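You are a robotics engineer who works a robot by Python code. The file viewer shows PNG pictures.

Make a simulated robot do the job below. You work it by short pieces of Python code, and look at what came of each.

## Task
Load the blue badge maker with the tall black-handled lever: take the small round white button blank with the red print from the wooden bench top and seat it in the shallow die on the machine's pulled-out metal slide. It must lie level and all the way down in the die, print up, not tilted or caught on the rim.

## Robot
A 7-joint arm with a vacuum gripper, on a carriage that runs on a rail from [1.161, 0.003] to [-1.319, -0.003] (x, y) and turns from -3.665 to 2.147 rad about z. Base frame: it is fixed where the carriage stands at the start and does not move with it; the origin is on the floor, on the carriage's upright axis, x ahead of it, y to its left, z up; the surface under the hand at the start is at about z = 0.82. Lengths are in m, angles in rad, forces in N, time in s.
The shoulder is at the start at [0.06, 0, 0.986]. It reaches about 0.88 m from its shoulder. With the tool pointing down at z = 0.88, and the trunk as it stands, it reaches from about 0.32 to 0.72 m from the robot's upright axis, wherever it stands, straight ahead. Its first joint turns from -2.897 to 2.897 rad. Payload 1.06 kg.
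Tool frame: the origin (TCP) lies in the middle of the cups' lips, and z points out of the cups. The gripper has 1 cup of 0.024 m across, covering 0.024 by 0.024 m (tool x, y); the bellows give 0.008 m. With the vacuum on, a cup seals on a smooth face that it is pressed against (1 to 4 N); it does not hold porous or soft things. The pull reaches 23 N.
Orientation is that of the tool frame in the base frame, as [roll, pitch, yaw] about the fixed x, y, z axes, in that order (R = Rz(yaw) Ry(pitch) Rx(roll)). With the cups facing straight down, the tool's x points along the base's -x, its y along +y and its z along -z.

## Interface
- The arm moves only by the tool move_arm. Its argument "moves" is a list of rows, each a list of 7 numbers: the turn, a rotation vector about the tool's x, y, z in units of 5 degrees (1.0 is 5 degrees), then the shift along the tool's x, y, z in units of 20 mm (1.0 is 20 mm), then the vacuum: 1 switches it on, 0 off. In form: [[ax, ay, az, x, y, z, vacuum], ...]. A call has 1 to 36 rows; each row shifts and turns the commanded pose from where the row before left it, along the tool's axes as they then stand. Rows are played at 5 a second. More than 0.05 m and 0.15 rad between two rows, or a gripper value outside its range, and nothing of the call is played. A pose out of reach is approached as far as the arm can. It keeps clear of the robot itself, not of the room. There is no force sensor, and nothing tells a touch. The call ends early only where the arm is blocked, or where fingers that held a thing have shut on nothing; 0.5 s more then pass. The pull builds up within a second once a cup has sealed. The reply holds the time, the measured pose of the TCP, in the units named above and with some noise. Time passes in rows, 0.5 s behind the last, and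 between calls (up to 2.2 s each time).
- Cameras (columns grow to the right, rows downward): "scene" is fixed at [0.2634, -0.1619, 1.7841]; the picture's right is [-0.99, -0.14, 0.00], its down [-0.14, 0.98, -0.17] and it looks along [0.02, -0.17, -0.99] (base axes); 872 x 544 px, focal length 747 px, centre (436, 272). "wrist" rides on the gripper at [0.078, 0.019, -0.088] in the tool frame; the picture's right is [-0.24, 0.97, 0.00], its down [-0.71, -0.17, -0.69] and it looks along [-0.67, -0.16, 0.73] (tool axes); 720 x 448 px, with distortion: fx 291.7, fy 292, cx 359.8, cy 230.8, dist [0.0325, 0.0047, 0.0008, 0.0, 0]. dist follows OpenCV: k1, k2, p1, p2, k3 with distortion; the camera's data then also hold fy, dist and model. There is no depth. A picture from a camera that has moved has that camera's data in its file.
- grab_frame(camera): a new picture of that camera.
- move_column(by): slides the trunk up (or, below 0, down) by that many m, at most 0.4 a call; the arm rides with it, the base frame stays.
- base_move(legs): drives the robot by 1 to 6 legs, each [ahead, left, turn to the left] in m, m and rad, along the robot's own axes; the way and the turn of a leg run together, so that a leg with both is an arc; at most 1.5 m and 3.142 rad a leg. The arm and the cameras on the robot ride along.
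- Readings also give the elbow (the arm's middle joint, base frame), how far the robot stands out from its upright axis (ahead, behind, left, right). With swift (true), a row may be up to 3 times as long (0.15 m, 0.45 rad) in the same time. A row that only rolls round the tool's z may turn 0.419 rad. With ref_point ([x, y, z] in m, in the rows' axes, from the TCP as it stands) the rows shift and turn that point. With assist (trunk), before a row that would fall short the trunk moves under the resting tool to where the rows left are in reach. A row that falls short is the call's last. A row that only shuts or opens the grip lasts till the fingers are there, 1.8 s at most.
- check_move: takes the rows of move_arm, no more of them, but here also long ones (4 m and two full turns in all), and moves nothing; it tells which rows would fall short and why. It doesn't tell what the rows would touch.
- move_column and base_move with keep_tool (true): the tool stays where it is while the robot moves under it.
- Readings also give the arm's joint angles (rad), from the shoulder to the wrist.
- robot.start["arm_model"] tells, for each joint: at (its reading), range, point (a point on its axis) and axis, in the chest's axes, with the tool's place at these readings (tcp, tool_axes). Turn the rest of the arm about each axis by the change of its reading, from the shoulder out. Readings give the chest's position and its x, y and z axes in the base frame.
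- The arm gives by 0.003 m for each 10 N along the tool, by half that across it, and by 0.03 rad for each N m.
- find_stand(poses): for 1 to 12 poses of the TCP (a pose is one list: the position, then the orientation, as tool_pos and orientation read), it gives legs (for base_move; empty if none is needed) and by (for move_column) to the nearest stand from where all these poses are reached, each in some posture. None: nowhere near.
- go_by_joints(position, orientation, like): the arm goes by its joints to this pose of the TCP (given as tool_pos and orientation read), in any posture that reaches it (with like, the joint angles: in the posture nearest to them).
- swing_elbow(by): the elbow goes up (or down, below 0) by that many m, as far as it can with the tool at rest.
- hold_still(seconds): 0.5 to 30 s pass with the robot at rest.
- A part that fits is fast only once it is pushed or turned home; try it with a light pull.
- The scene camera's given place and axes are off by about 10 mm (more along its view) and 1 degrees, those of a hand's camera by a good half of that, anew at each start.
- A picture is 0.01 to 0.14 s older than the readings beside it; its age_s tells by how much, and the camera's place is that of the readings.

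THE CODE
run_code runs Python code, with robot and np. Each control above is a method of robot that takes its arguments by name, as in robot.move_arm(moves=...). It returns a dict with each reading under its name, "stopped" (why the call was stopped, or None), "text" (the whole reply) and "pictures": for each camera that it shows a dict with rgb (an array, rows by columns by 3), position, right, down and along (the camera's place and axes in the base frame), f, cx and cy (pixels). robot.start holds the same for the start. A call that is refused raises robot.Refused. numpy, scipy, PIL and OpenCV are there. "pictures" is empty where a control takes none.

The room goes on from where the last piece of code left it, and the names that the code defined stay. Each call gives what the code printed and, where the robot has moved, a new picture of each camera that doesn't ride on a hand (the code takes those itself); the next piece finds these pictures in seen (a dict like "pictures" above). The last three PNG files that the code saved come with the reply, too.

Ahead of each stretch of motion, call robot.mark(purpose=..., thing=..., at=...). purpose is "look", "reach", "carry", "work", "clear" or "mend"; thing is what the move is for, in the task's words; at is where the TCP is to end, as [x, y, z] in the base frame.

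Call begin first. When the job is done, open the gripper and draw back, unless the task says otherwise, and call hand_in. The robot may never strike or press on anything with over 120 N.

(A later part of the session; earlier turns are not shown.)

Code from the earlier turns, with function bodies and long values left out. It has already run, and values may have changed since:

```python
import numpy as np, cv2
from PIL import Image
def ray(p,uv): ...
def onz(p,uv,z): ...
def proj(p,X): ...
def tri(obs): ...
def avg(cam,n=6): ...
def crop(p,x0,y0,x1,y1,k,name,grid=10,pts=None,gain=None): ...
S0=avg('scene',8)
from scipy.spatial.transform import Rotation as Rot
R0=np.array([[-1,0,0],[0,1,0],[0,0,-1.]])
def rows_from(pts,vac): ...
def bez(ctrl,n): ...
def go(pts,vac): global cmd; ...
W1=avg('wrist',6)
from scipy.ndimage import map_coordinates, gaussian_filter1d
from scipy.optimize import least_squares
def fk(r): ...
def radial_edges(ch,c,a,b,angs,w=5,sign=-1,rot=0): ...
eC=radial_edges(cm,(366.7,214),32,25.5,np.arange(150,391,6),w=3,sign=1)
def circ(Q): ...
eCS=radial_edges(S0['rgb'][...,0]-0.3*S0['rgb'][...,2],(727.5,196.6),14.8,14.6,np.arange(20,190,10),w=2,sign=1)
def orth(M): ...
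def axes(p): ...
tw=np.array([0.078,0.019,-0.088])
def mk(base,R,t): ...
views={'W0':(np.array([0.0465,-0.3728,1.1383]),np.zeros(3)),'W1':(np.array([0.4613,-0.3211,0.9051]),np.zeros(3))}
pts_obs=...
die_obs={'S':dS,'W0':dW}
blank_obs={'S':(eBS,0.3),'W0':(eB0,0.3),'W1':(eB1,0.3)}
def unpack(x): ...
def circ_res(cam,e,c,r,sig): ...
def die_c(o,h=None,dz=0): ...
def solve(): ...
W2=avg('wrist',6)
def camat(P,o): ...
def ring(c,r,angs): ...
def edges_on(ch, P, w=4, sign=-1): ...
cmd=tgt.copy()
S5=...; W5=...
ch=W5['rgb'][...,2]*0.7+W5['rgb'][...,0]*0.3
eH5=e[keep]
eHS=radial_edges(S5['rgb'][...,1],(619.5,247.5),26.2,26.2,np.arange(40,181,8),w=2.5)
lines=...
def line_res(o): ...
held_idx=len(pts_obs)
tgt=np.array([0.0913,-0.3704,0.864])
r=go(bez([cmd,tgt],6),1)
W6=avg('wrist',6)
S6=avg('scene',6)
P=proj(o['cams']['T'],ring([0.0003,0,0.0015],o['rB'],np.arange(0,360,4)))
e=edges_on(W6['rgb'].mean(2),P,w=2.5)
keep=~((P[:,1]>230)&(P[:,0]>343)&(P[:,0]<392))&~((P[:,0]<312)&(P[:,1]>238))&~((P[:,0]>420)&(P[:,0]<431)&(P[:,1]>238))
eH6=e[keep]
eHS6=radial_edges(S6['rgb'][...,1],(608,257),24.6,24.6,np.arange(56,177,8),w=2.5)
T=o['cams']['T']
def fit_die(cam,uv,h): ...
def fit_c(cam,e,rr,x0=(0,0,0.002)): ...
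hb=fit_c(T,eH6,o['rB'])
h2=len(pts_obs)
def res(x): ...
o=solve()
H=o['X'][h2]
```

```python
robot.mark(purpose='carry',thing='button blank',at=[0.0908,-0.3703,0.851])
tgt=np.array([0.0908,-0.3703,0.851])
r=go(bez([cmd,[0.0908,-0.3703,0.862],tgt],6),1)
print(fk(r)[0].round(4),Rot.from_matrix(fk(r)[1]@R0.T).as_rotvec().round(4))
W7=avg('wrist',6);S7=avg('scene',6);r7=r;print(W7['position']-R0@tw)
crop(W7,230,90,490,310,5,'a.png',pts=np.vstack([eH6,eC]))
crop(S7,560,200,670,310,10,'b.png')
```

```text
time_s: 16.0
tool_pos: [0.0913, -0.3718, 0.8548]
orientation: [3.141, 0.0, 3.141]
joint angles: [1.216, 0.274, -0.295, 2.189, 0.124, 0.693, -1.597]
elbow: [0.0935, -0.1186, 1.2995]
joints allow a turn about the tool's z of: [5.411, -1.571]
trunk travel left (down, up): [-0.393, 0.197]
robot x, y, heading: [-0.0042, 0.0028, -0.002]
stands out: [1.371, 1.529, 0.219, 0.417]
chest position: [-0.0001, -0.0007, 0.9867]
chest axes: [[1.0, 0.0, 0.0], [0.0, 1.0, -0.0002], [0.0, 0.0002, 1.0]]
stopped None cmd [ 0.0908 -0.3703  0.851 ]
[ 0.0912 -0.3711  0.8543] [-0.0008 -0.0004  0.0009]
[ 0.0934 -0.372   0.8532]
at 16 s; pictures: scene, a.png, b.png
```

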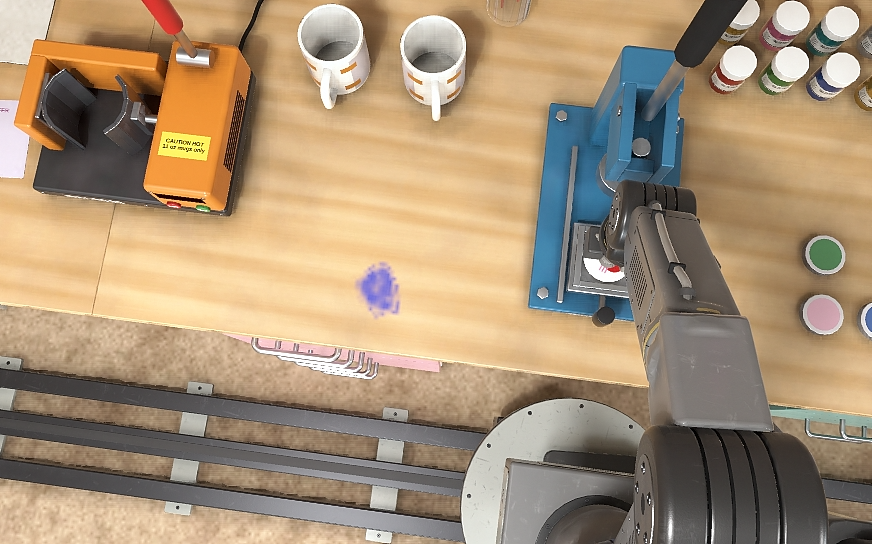

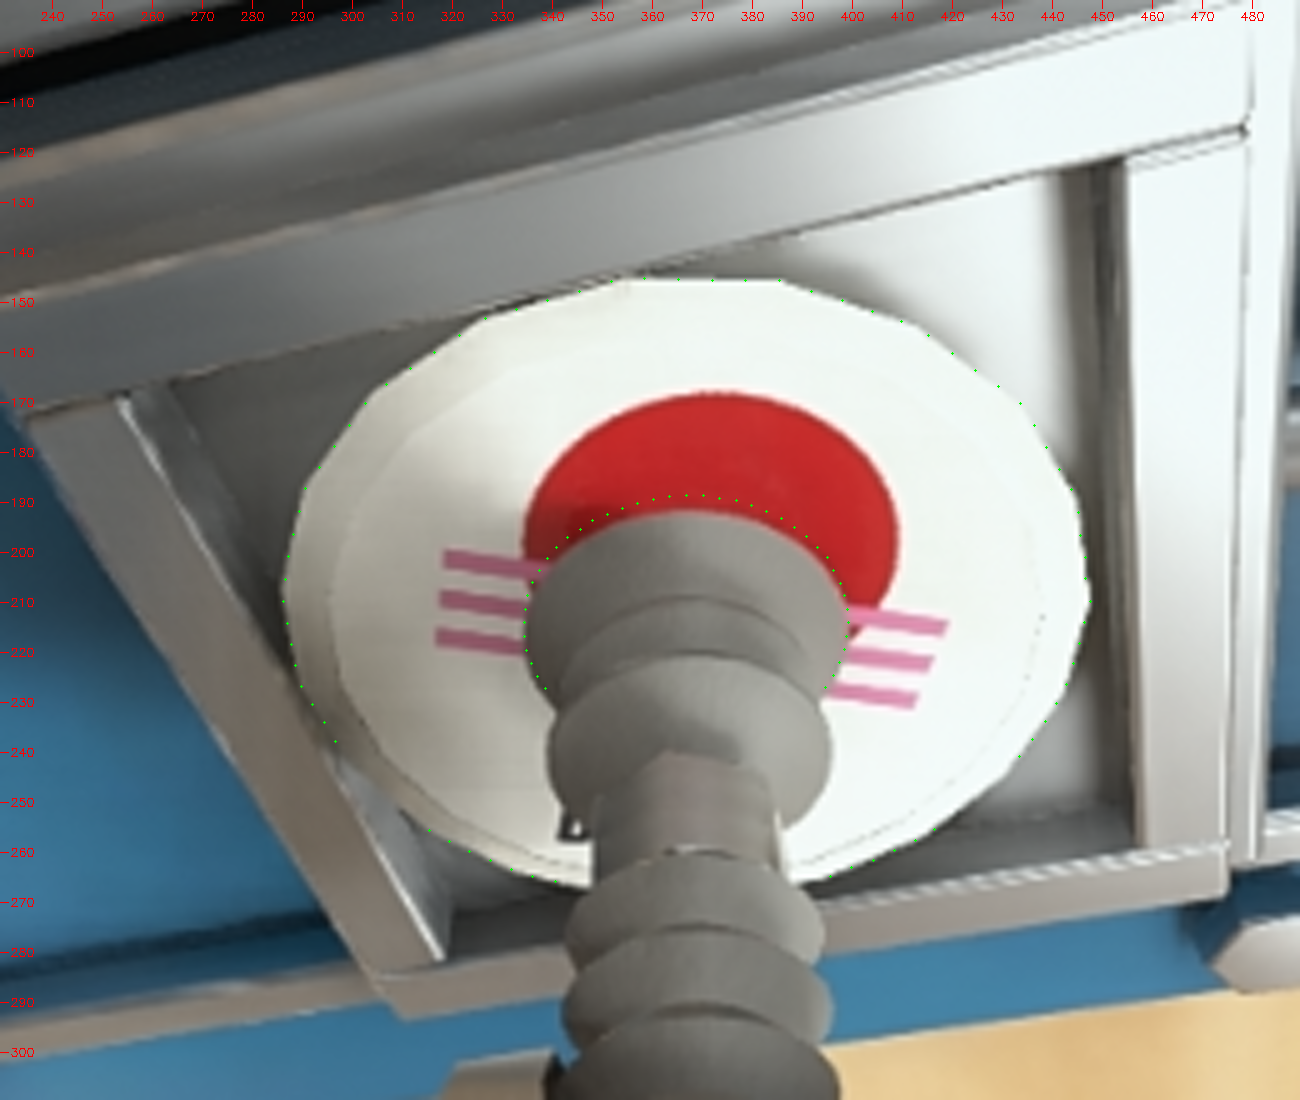

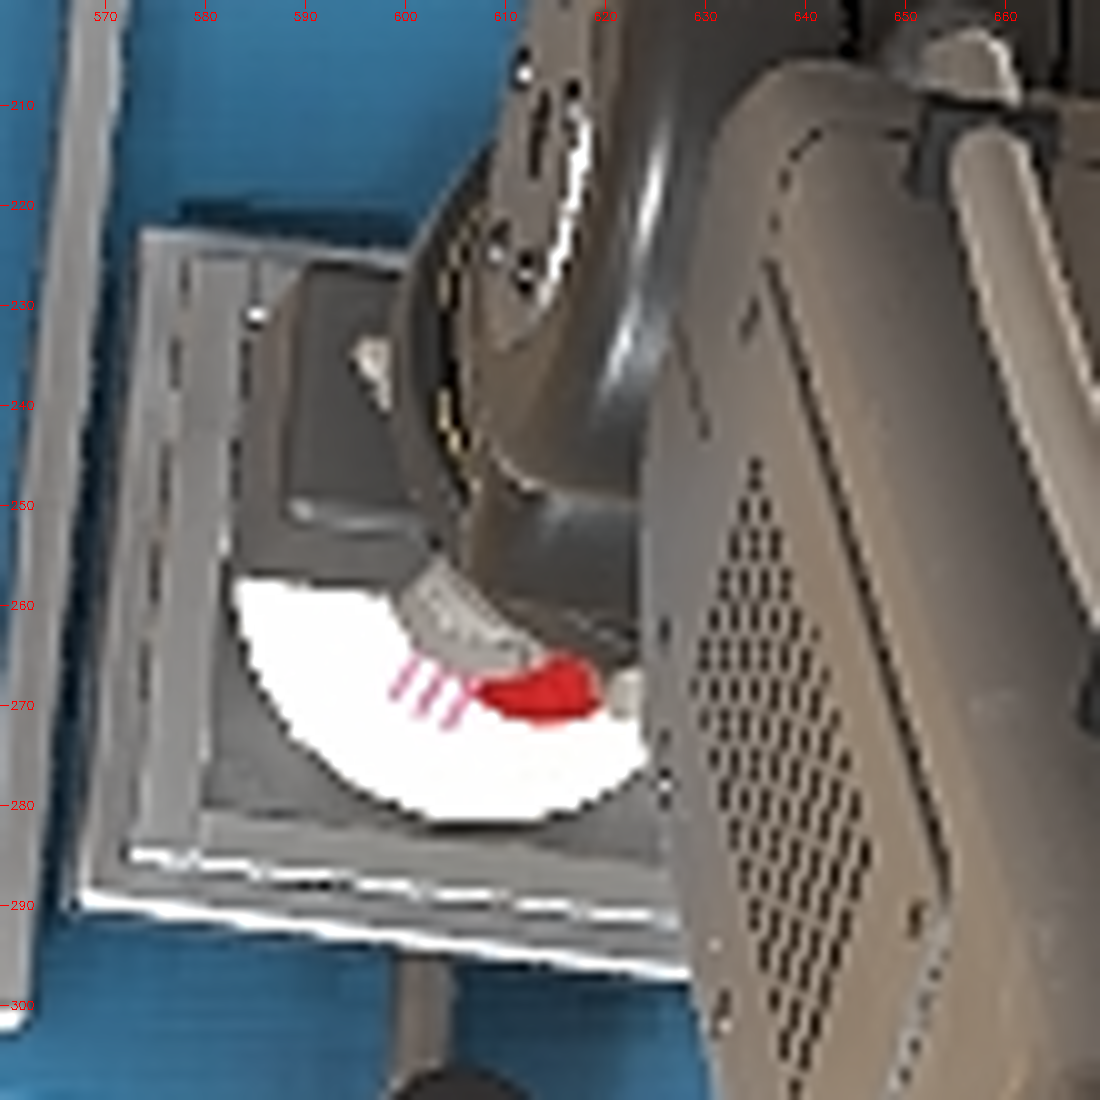

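```python
T=o['cams']['T']
hb=fit_c(T,eH6,o['rB'])
x,f=fit_die(T,np.array([(318,281.6),(253.3,168.8),(454.7,121.3),(457.5,260.3)]),o['h']);print(x.round(4),f.round(1),'die-held',(x[:3]-hb).round(4))
for dz in (0.005,0.006,0.007):print(dz,proj(T,die_c({'D':x[:3],'yaw':x[3],'h':o['h']},dz=-dz))[[0,3]].round(1).tolist())
# bench height from its wood grain and front edge in views W1, W2
def ortho(p,cam,z,xs,ys):
    X,Y=np.meshgrid(xs,ys);uv=proj(cam,np.c_[X.ravel(),Y.ravel(),np.full(X.size,z)])
    im=map_coordinates(np.log(p['rgb'][...,2]+5),[uv[:,1],uv[:,0]],order=1).reshape(X.shape)
    return cv2.GaussianBlur(im,(0,0),1.5)-cv2.GaussianBlur(im,(0,0),8)
xs=np.arange(0.43,0.54,0.0005);ys=np.arange(-0.292,-0.245,0.0005)
for z in np.arange(0.814,0.828,0.001):
    a=ortho(W1,o['cams']['W1'],z,xs,ys);b=ortho(W2,o['cams']['W2'],z,xs,ys);print(round(z,3),np.corrcoef(a.ravel(),b.ravel())[0,1].round(4))
crop(W7,0,0,720,448,2,'c.png',grid=50)
```

```text
[ 0.0009  0.0012  0.0029 -0.0019] [ 0.8  1.2  0.5 -1.3 -0.8 -0.2 -0.1  1. ] die-held [0.0006 0.0013 0.0013]
0.005 [[319.9, 274.4], [454.6, 252.8]]
0.006 [[320.1, 272.7], [454.0, 251.2]]
0.007 [[320.3, 271.1], [453.5, 249.6]]
0.814 0.0247
0.815 0.0217
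0.816 0.0184
0.817 0.0148
0.818 0.0113
0.819 0.0084
0.82 0.0062
0.821 0.0042
0.822 0.0013
0.823 -0.0006
0.824 -0.0027
0.825 -0.0048
0.826 -0.0054
0.827 -0.0082
0.828 -0.0104
at 16 s; pictures: c.png
```

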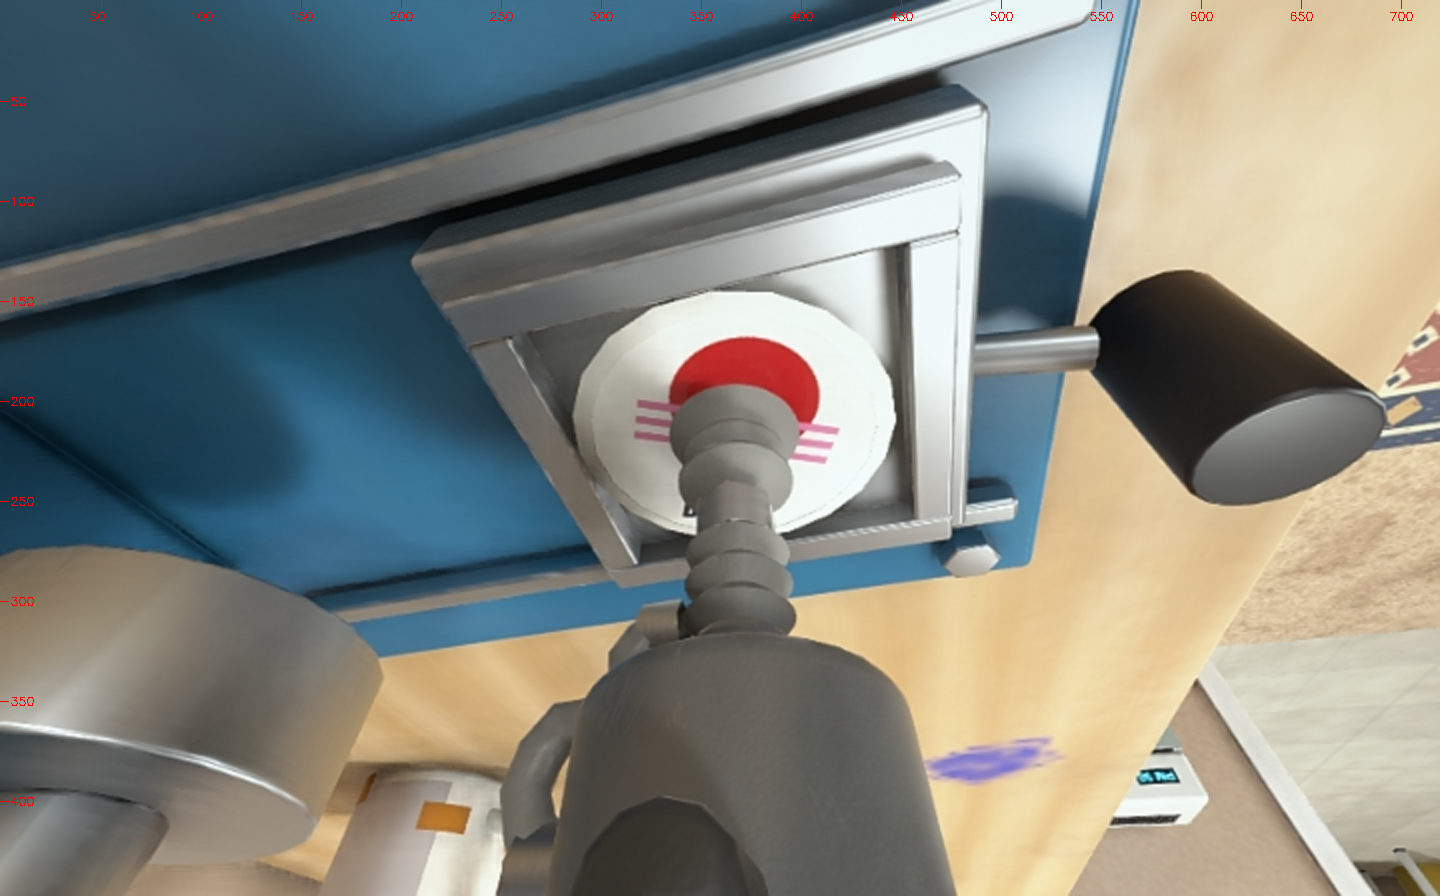

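```python
tgt=np.array([0.075,-0.352,1.0])
robot.mark(purpose='clear',thing='button blank',at=tgt.tolist())
p0=cmd+[0,0,0.001];p1=cmd+[0,0,0.002]
up=bez([p1,p1+[0,0,0.08],tgt],11)
r=go(np.vstack([p0,p1,p1,p1,up]),0)
W8=avg('wrist',6);S8=avg('scene',6);r8=r
crop(W8,280,20,450,190,7,'a.png')
crop(S8,555,210,660,330,10,'b.png')
crop(W8,0,0,720,448,2,'c.png',grid=50)
```

```text
time_s: 19.5
tool_pos: [0.0743, -0.3528, 0.9983]
orientation: [3.141, 0.0, 3.141]
joint angles: [1.182, -0.038, -0.34, 2.068, -0.014, 1.108, -1.515]
elbow: [0.0585, -0.0248, 1.3172]
joints allow a turn about the tool's z of: [4.538, -1.396]
trunk travel left (down, up): [-0.393, 0.197]
robot x, y, heading: [-0.0042, 0.0028, -0.002]
stands out: [1.371, 1.529, 0.219, 0.395]
chest position: [-0.0001, -0.0009, 0.9865]
chest axes: [[1.0, 0.0, 0.0], [0.0, 1.0, 0.0], [0.0, 0.0, 1.0]]
stopped None cmd [ 0.075 -0.352  1.   ]
at 19 s; pictures: scene, a.png, b.png, c.png
```

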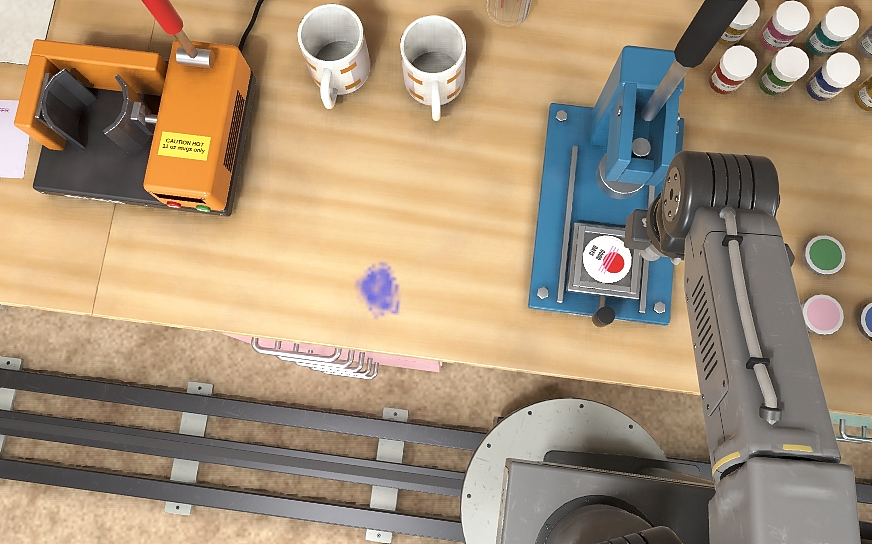

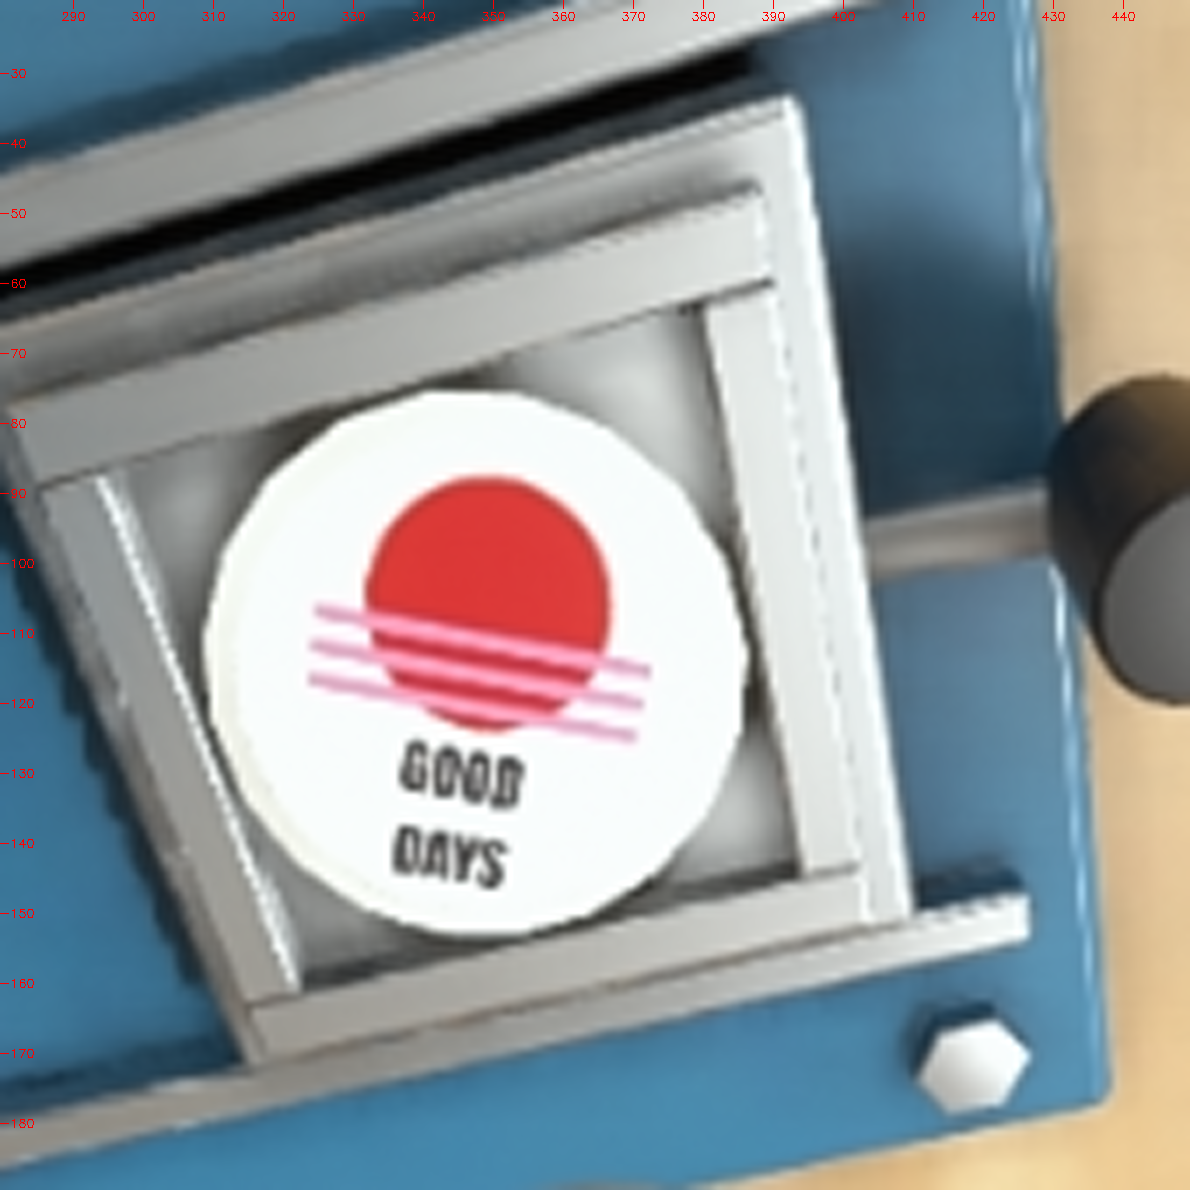

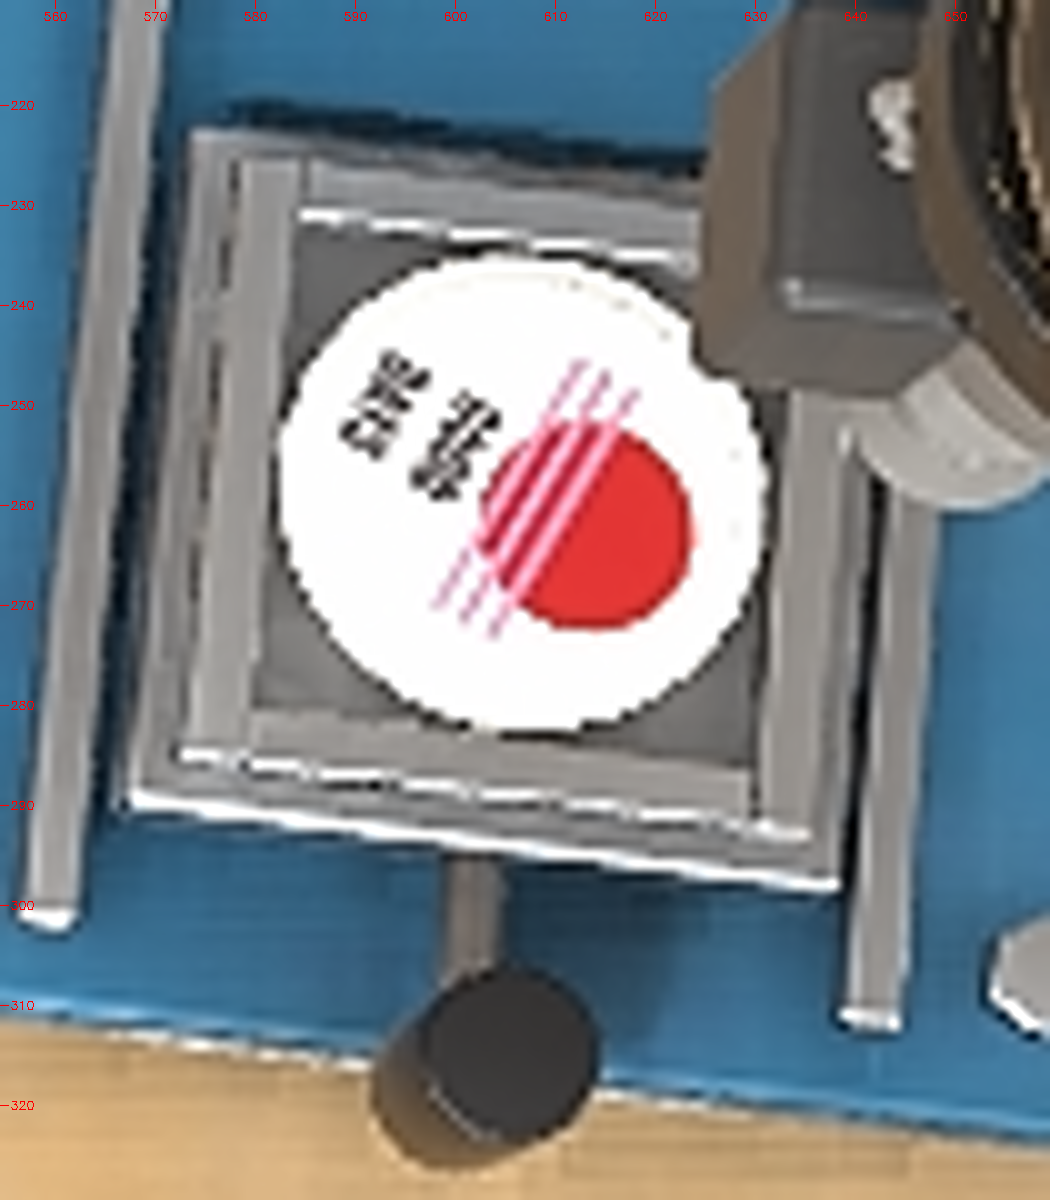

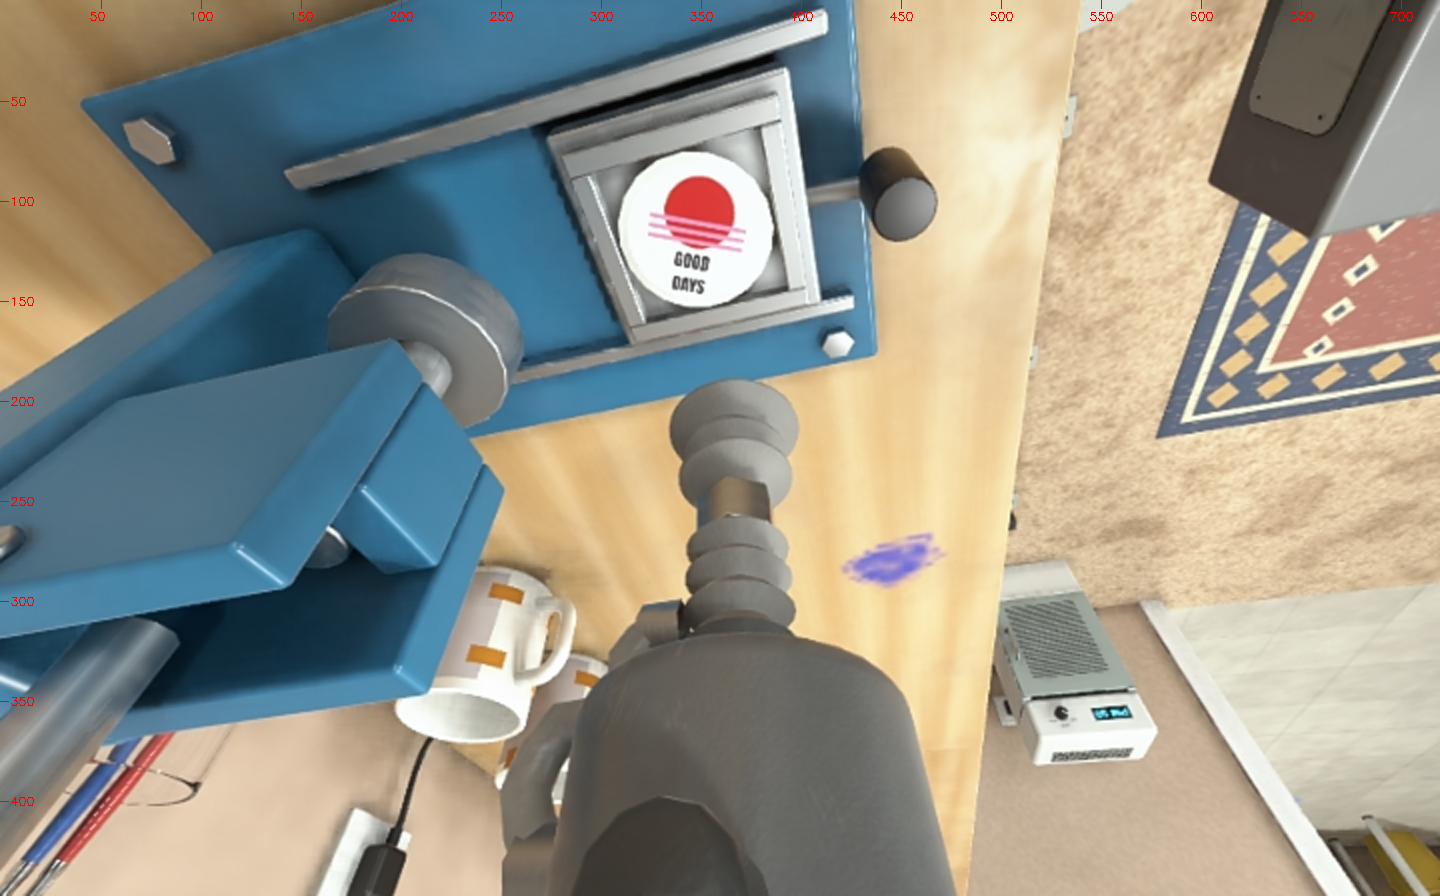

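```python
uv=np.array([(322,161.3),(293.4,87.3),(380,62.5),(393.8,145.3)])
f=least_squares(lambda x:(proj(camat(x,o),die_c(o))-uv).ravel(),cmd,x_scale=.001);C8=camat(f.x,o);print(f.x.round(4),f.fun.round(1))
c0=o['D']+[0,0,-0.0013]
P=proj(C8,ring(c0,o['rB'],np.arange(0,360,6)));e8=edges_on(W8['rgb'].mean(2),P,w=2)
P=proj(o['cams']['S'],ring(c0,o['rB'],np.arange(0,360,6)));es=edges_on(S8['rgb'].mean(2),P,w=2);es=es[~((P[:,0]>620)&(P[:,1]<250))]
def rr(x):
    n=np.array([x[3],x[4],1.]);n/=np.linalg.norm(n);out=[]
    for cam,e in((C8,e8),(o['cams']['S'],es)):
        d=ray(cam,e);t=((x[:3]-cam['position'])@n)/(d@n);Q=cam['position']+d*t[:,None];out.append((np.linalg.norm(Q-x[:3],axis=1)-x[5])*1000)
    return np.concatenate(out)
g=least_squares(rr,np.r_[c0,0,0,o['rB']],x_scale=.001,loss='soft_l1',f_scale=.3)
print('centre minus rim centre mm',((g.x[:3]-o['D'])*1000).round(1),'tilt deg',np.degrees(g.x[3:5]).round(1),'r',g.x[5].round(4))
d=np.abs(S8['rgb']-S0['rgb']).mean(2);Image.fromarray(np.clip(d*4,0,255).astype(np.uint8)).save('diff.png')
```

```text
[ 0.0743 -0.3533  1.0001] [ 0.5  0.7  0.4 -0.8 -0.9  0.   0.2  0.2]
centre minus rim centre mm [ 0.2 -0.1 -1.3] tilt deg [-0.4 -0.4] r 0.0305
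at 19 s; pictures: diff.png
```

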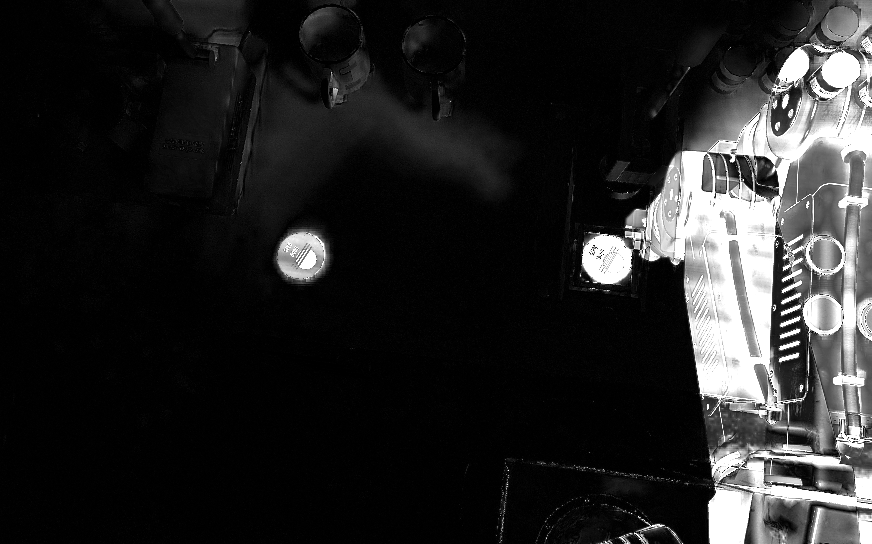

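Request:
hand_in()

```text
Handed in.
```

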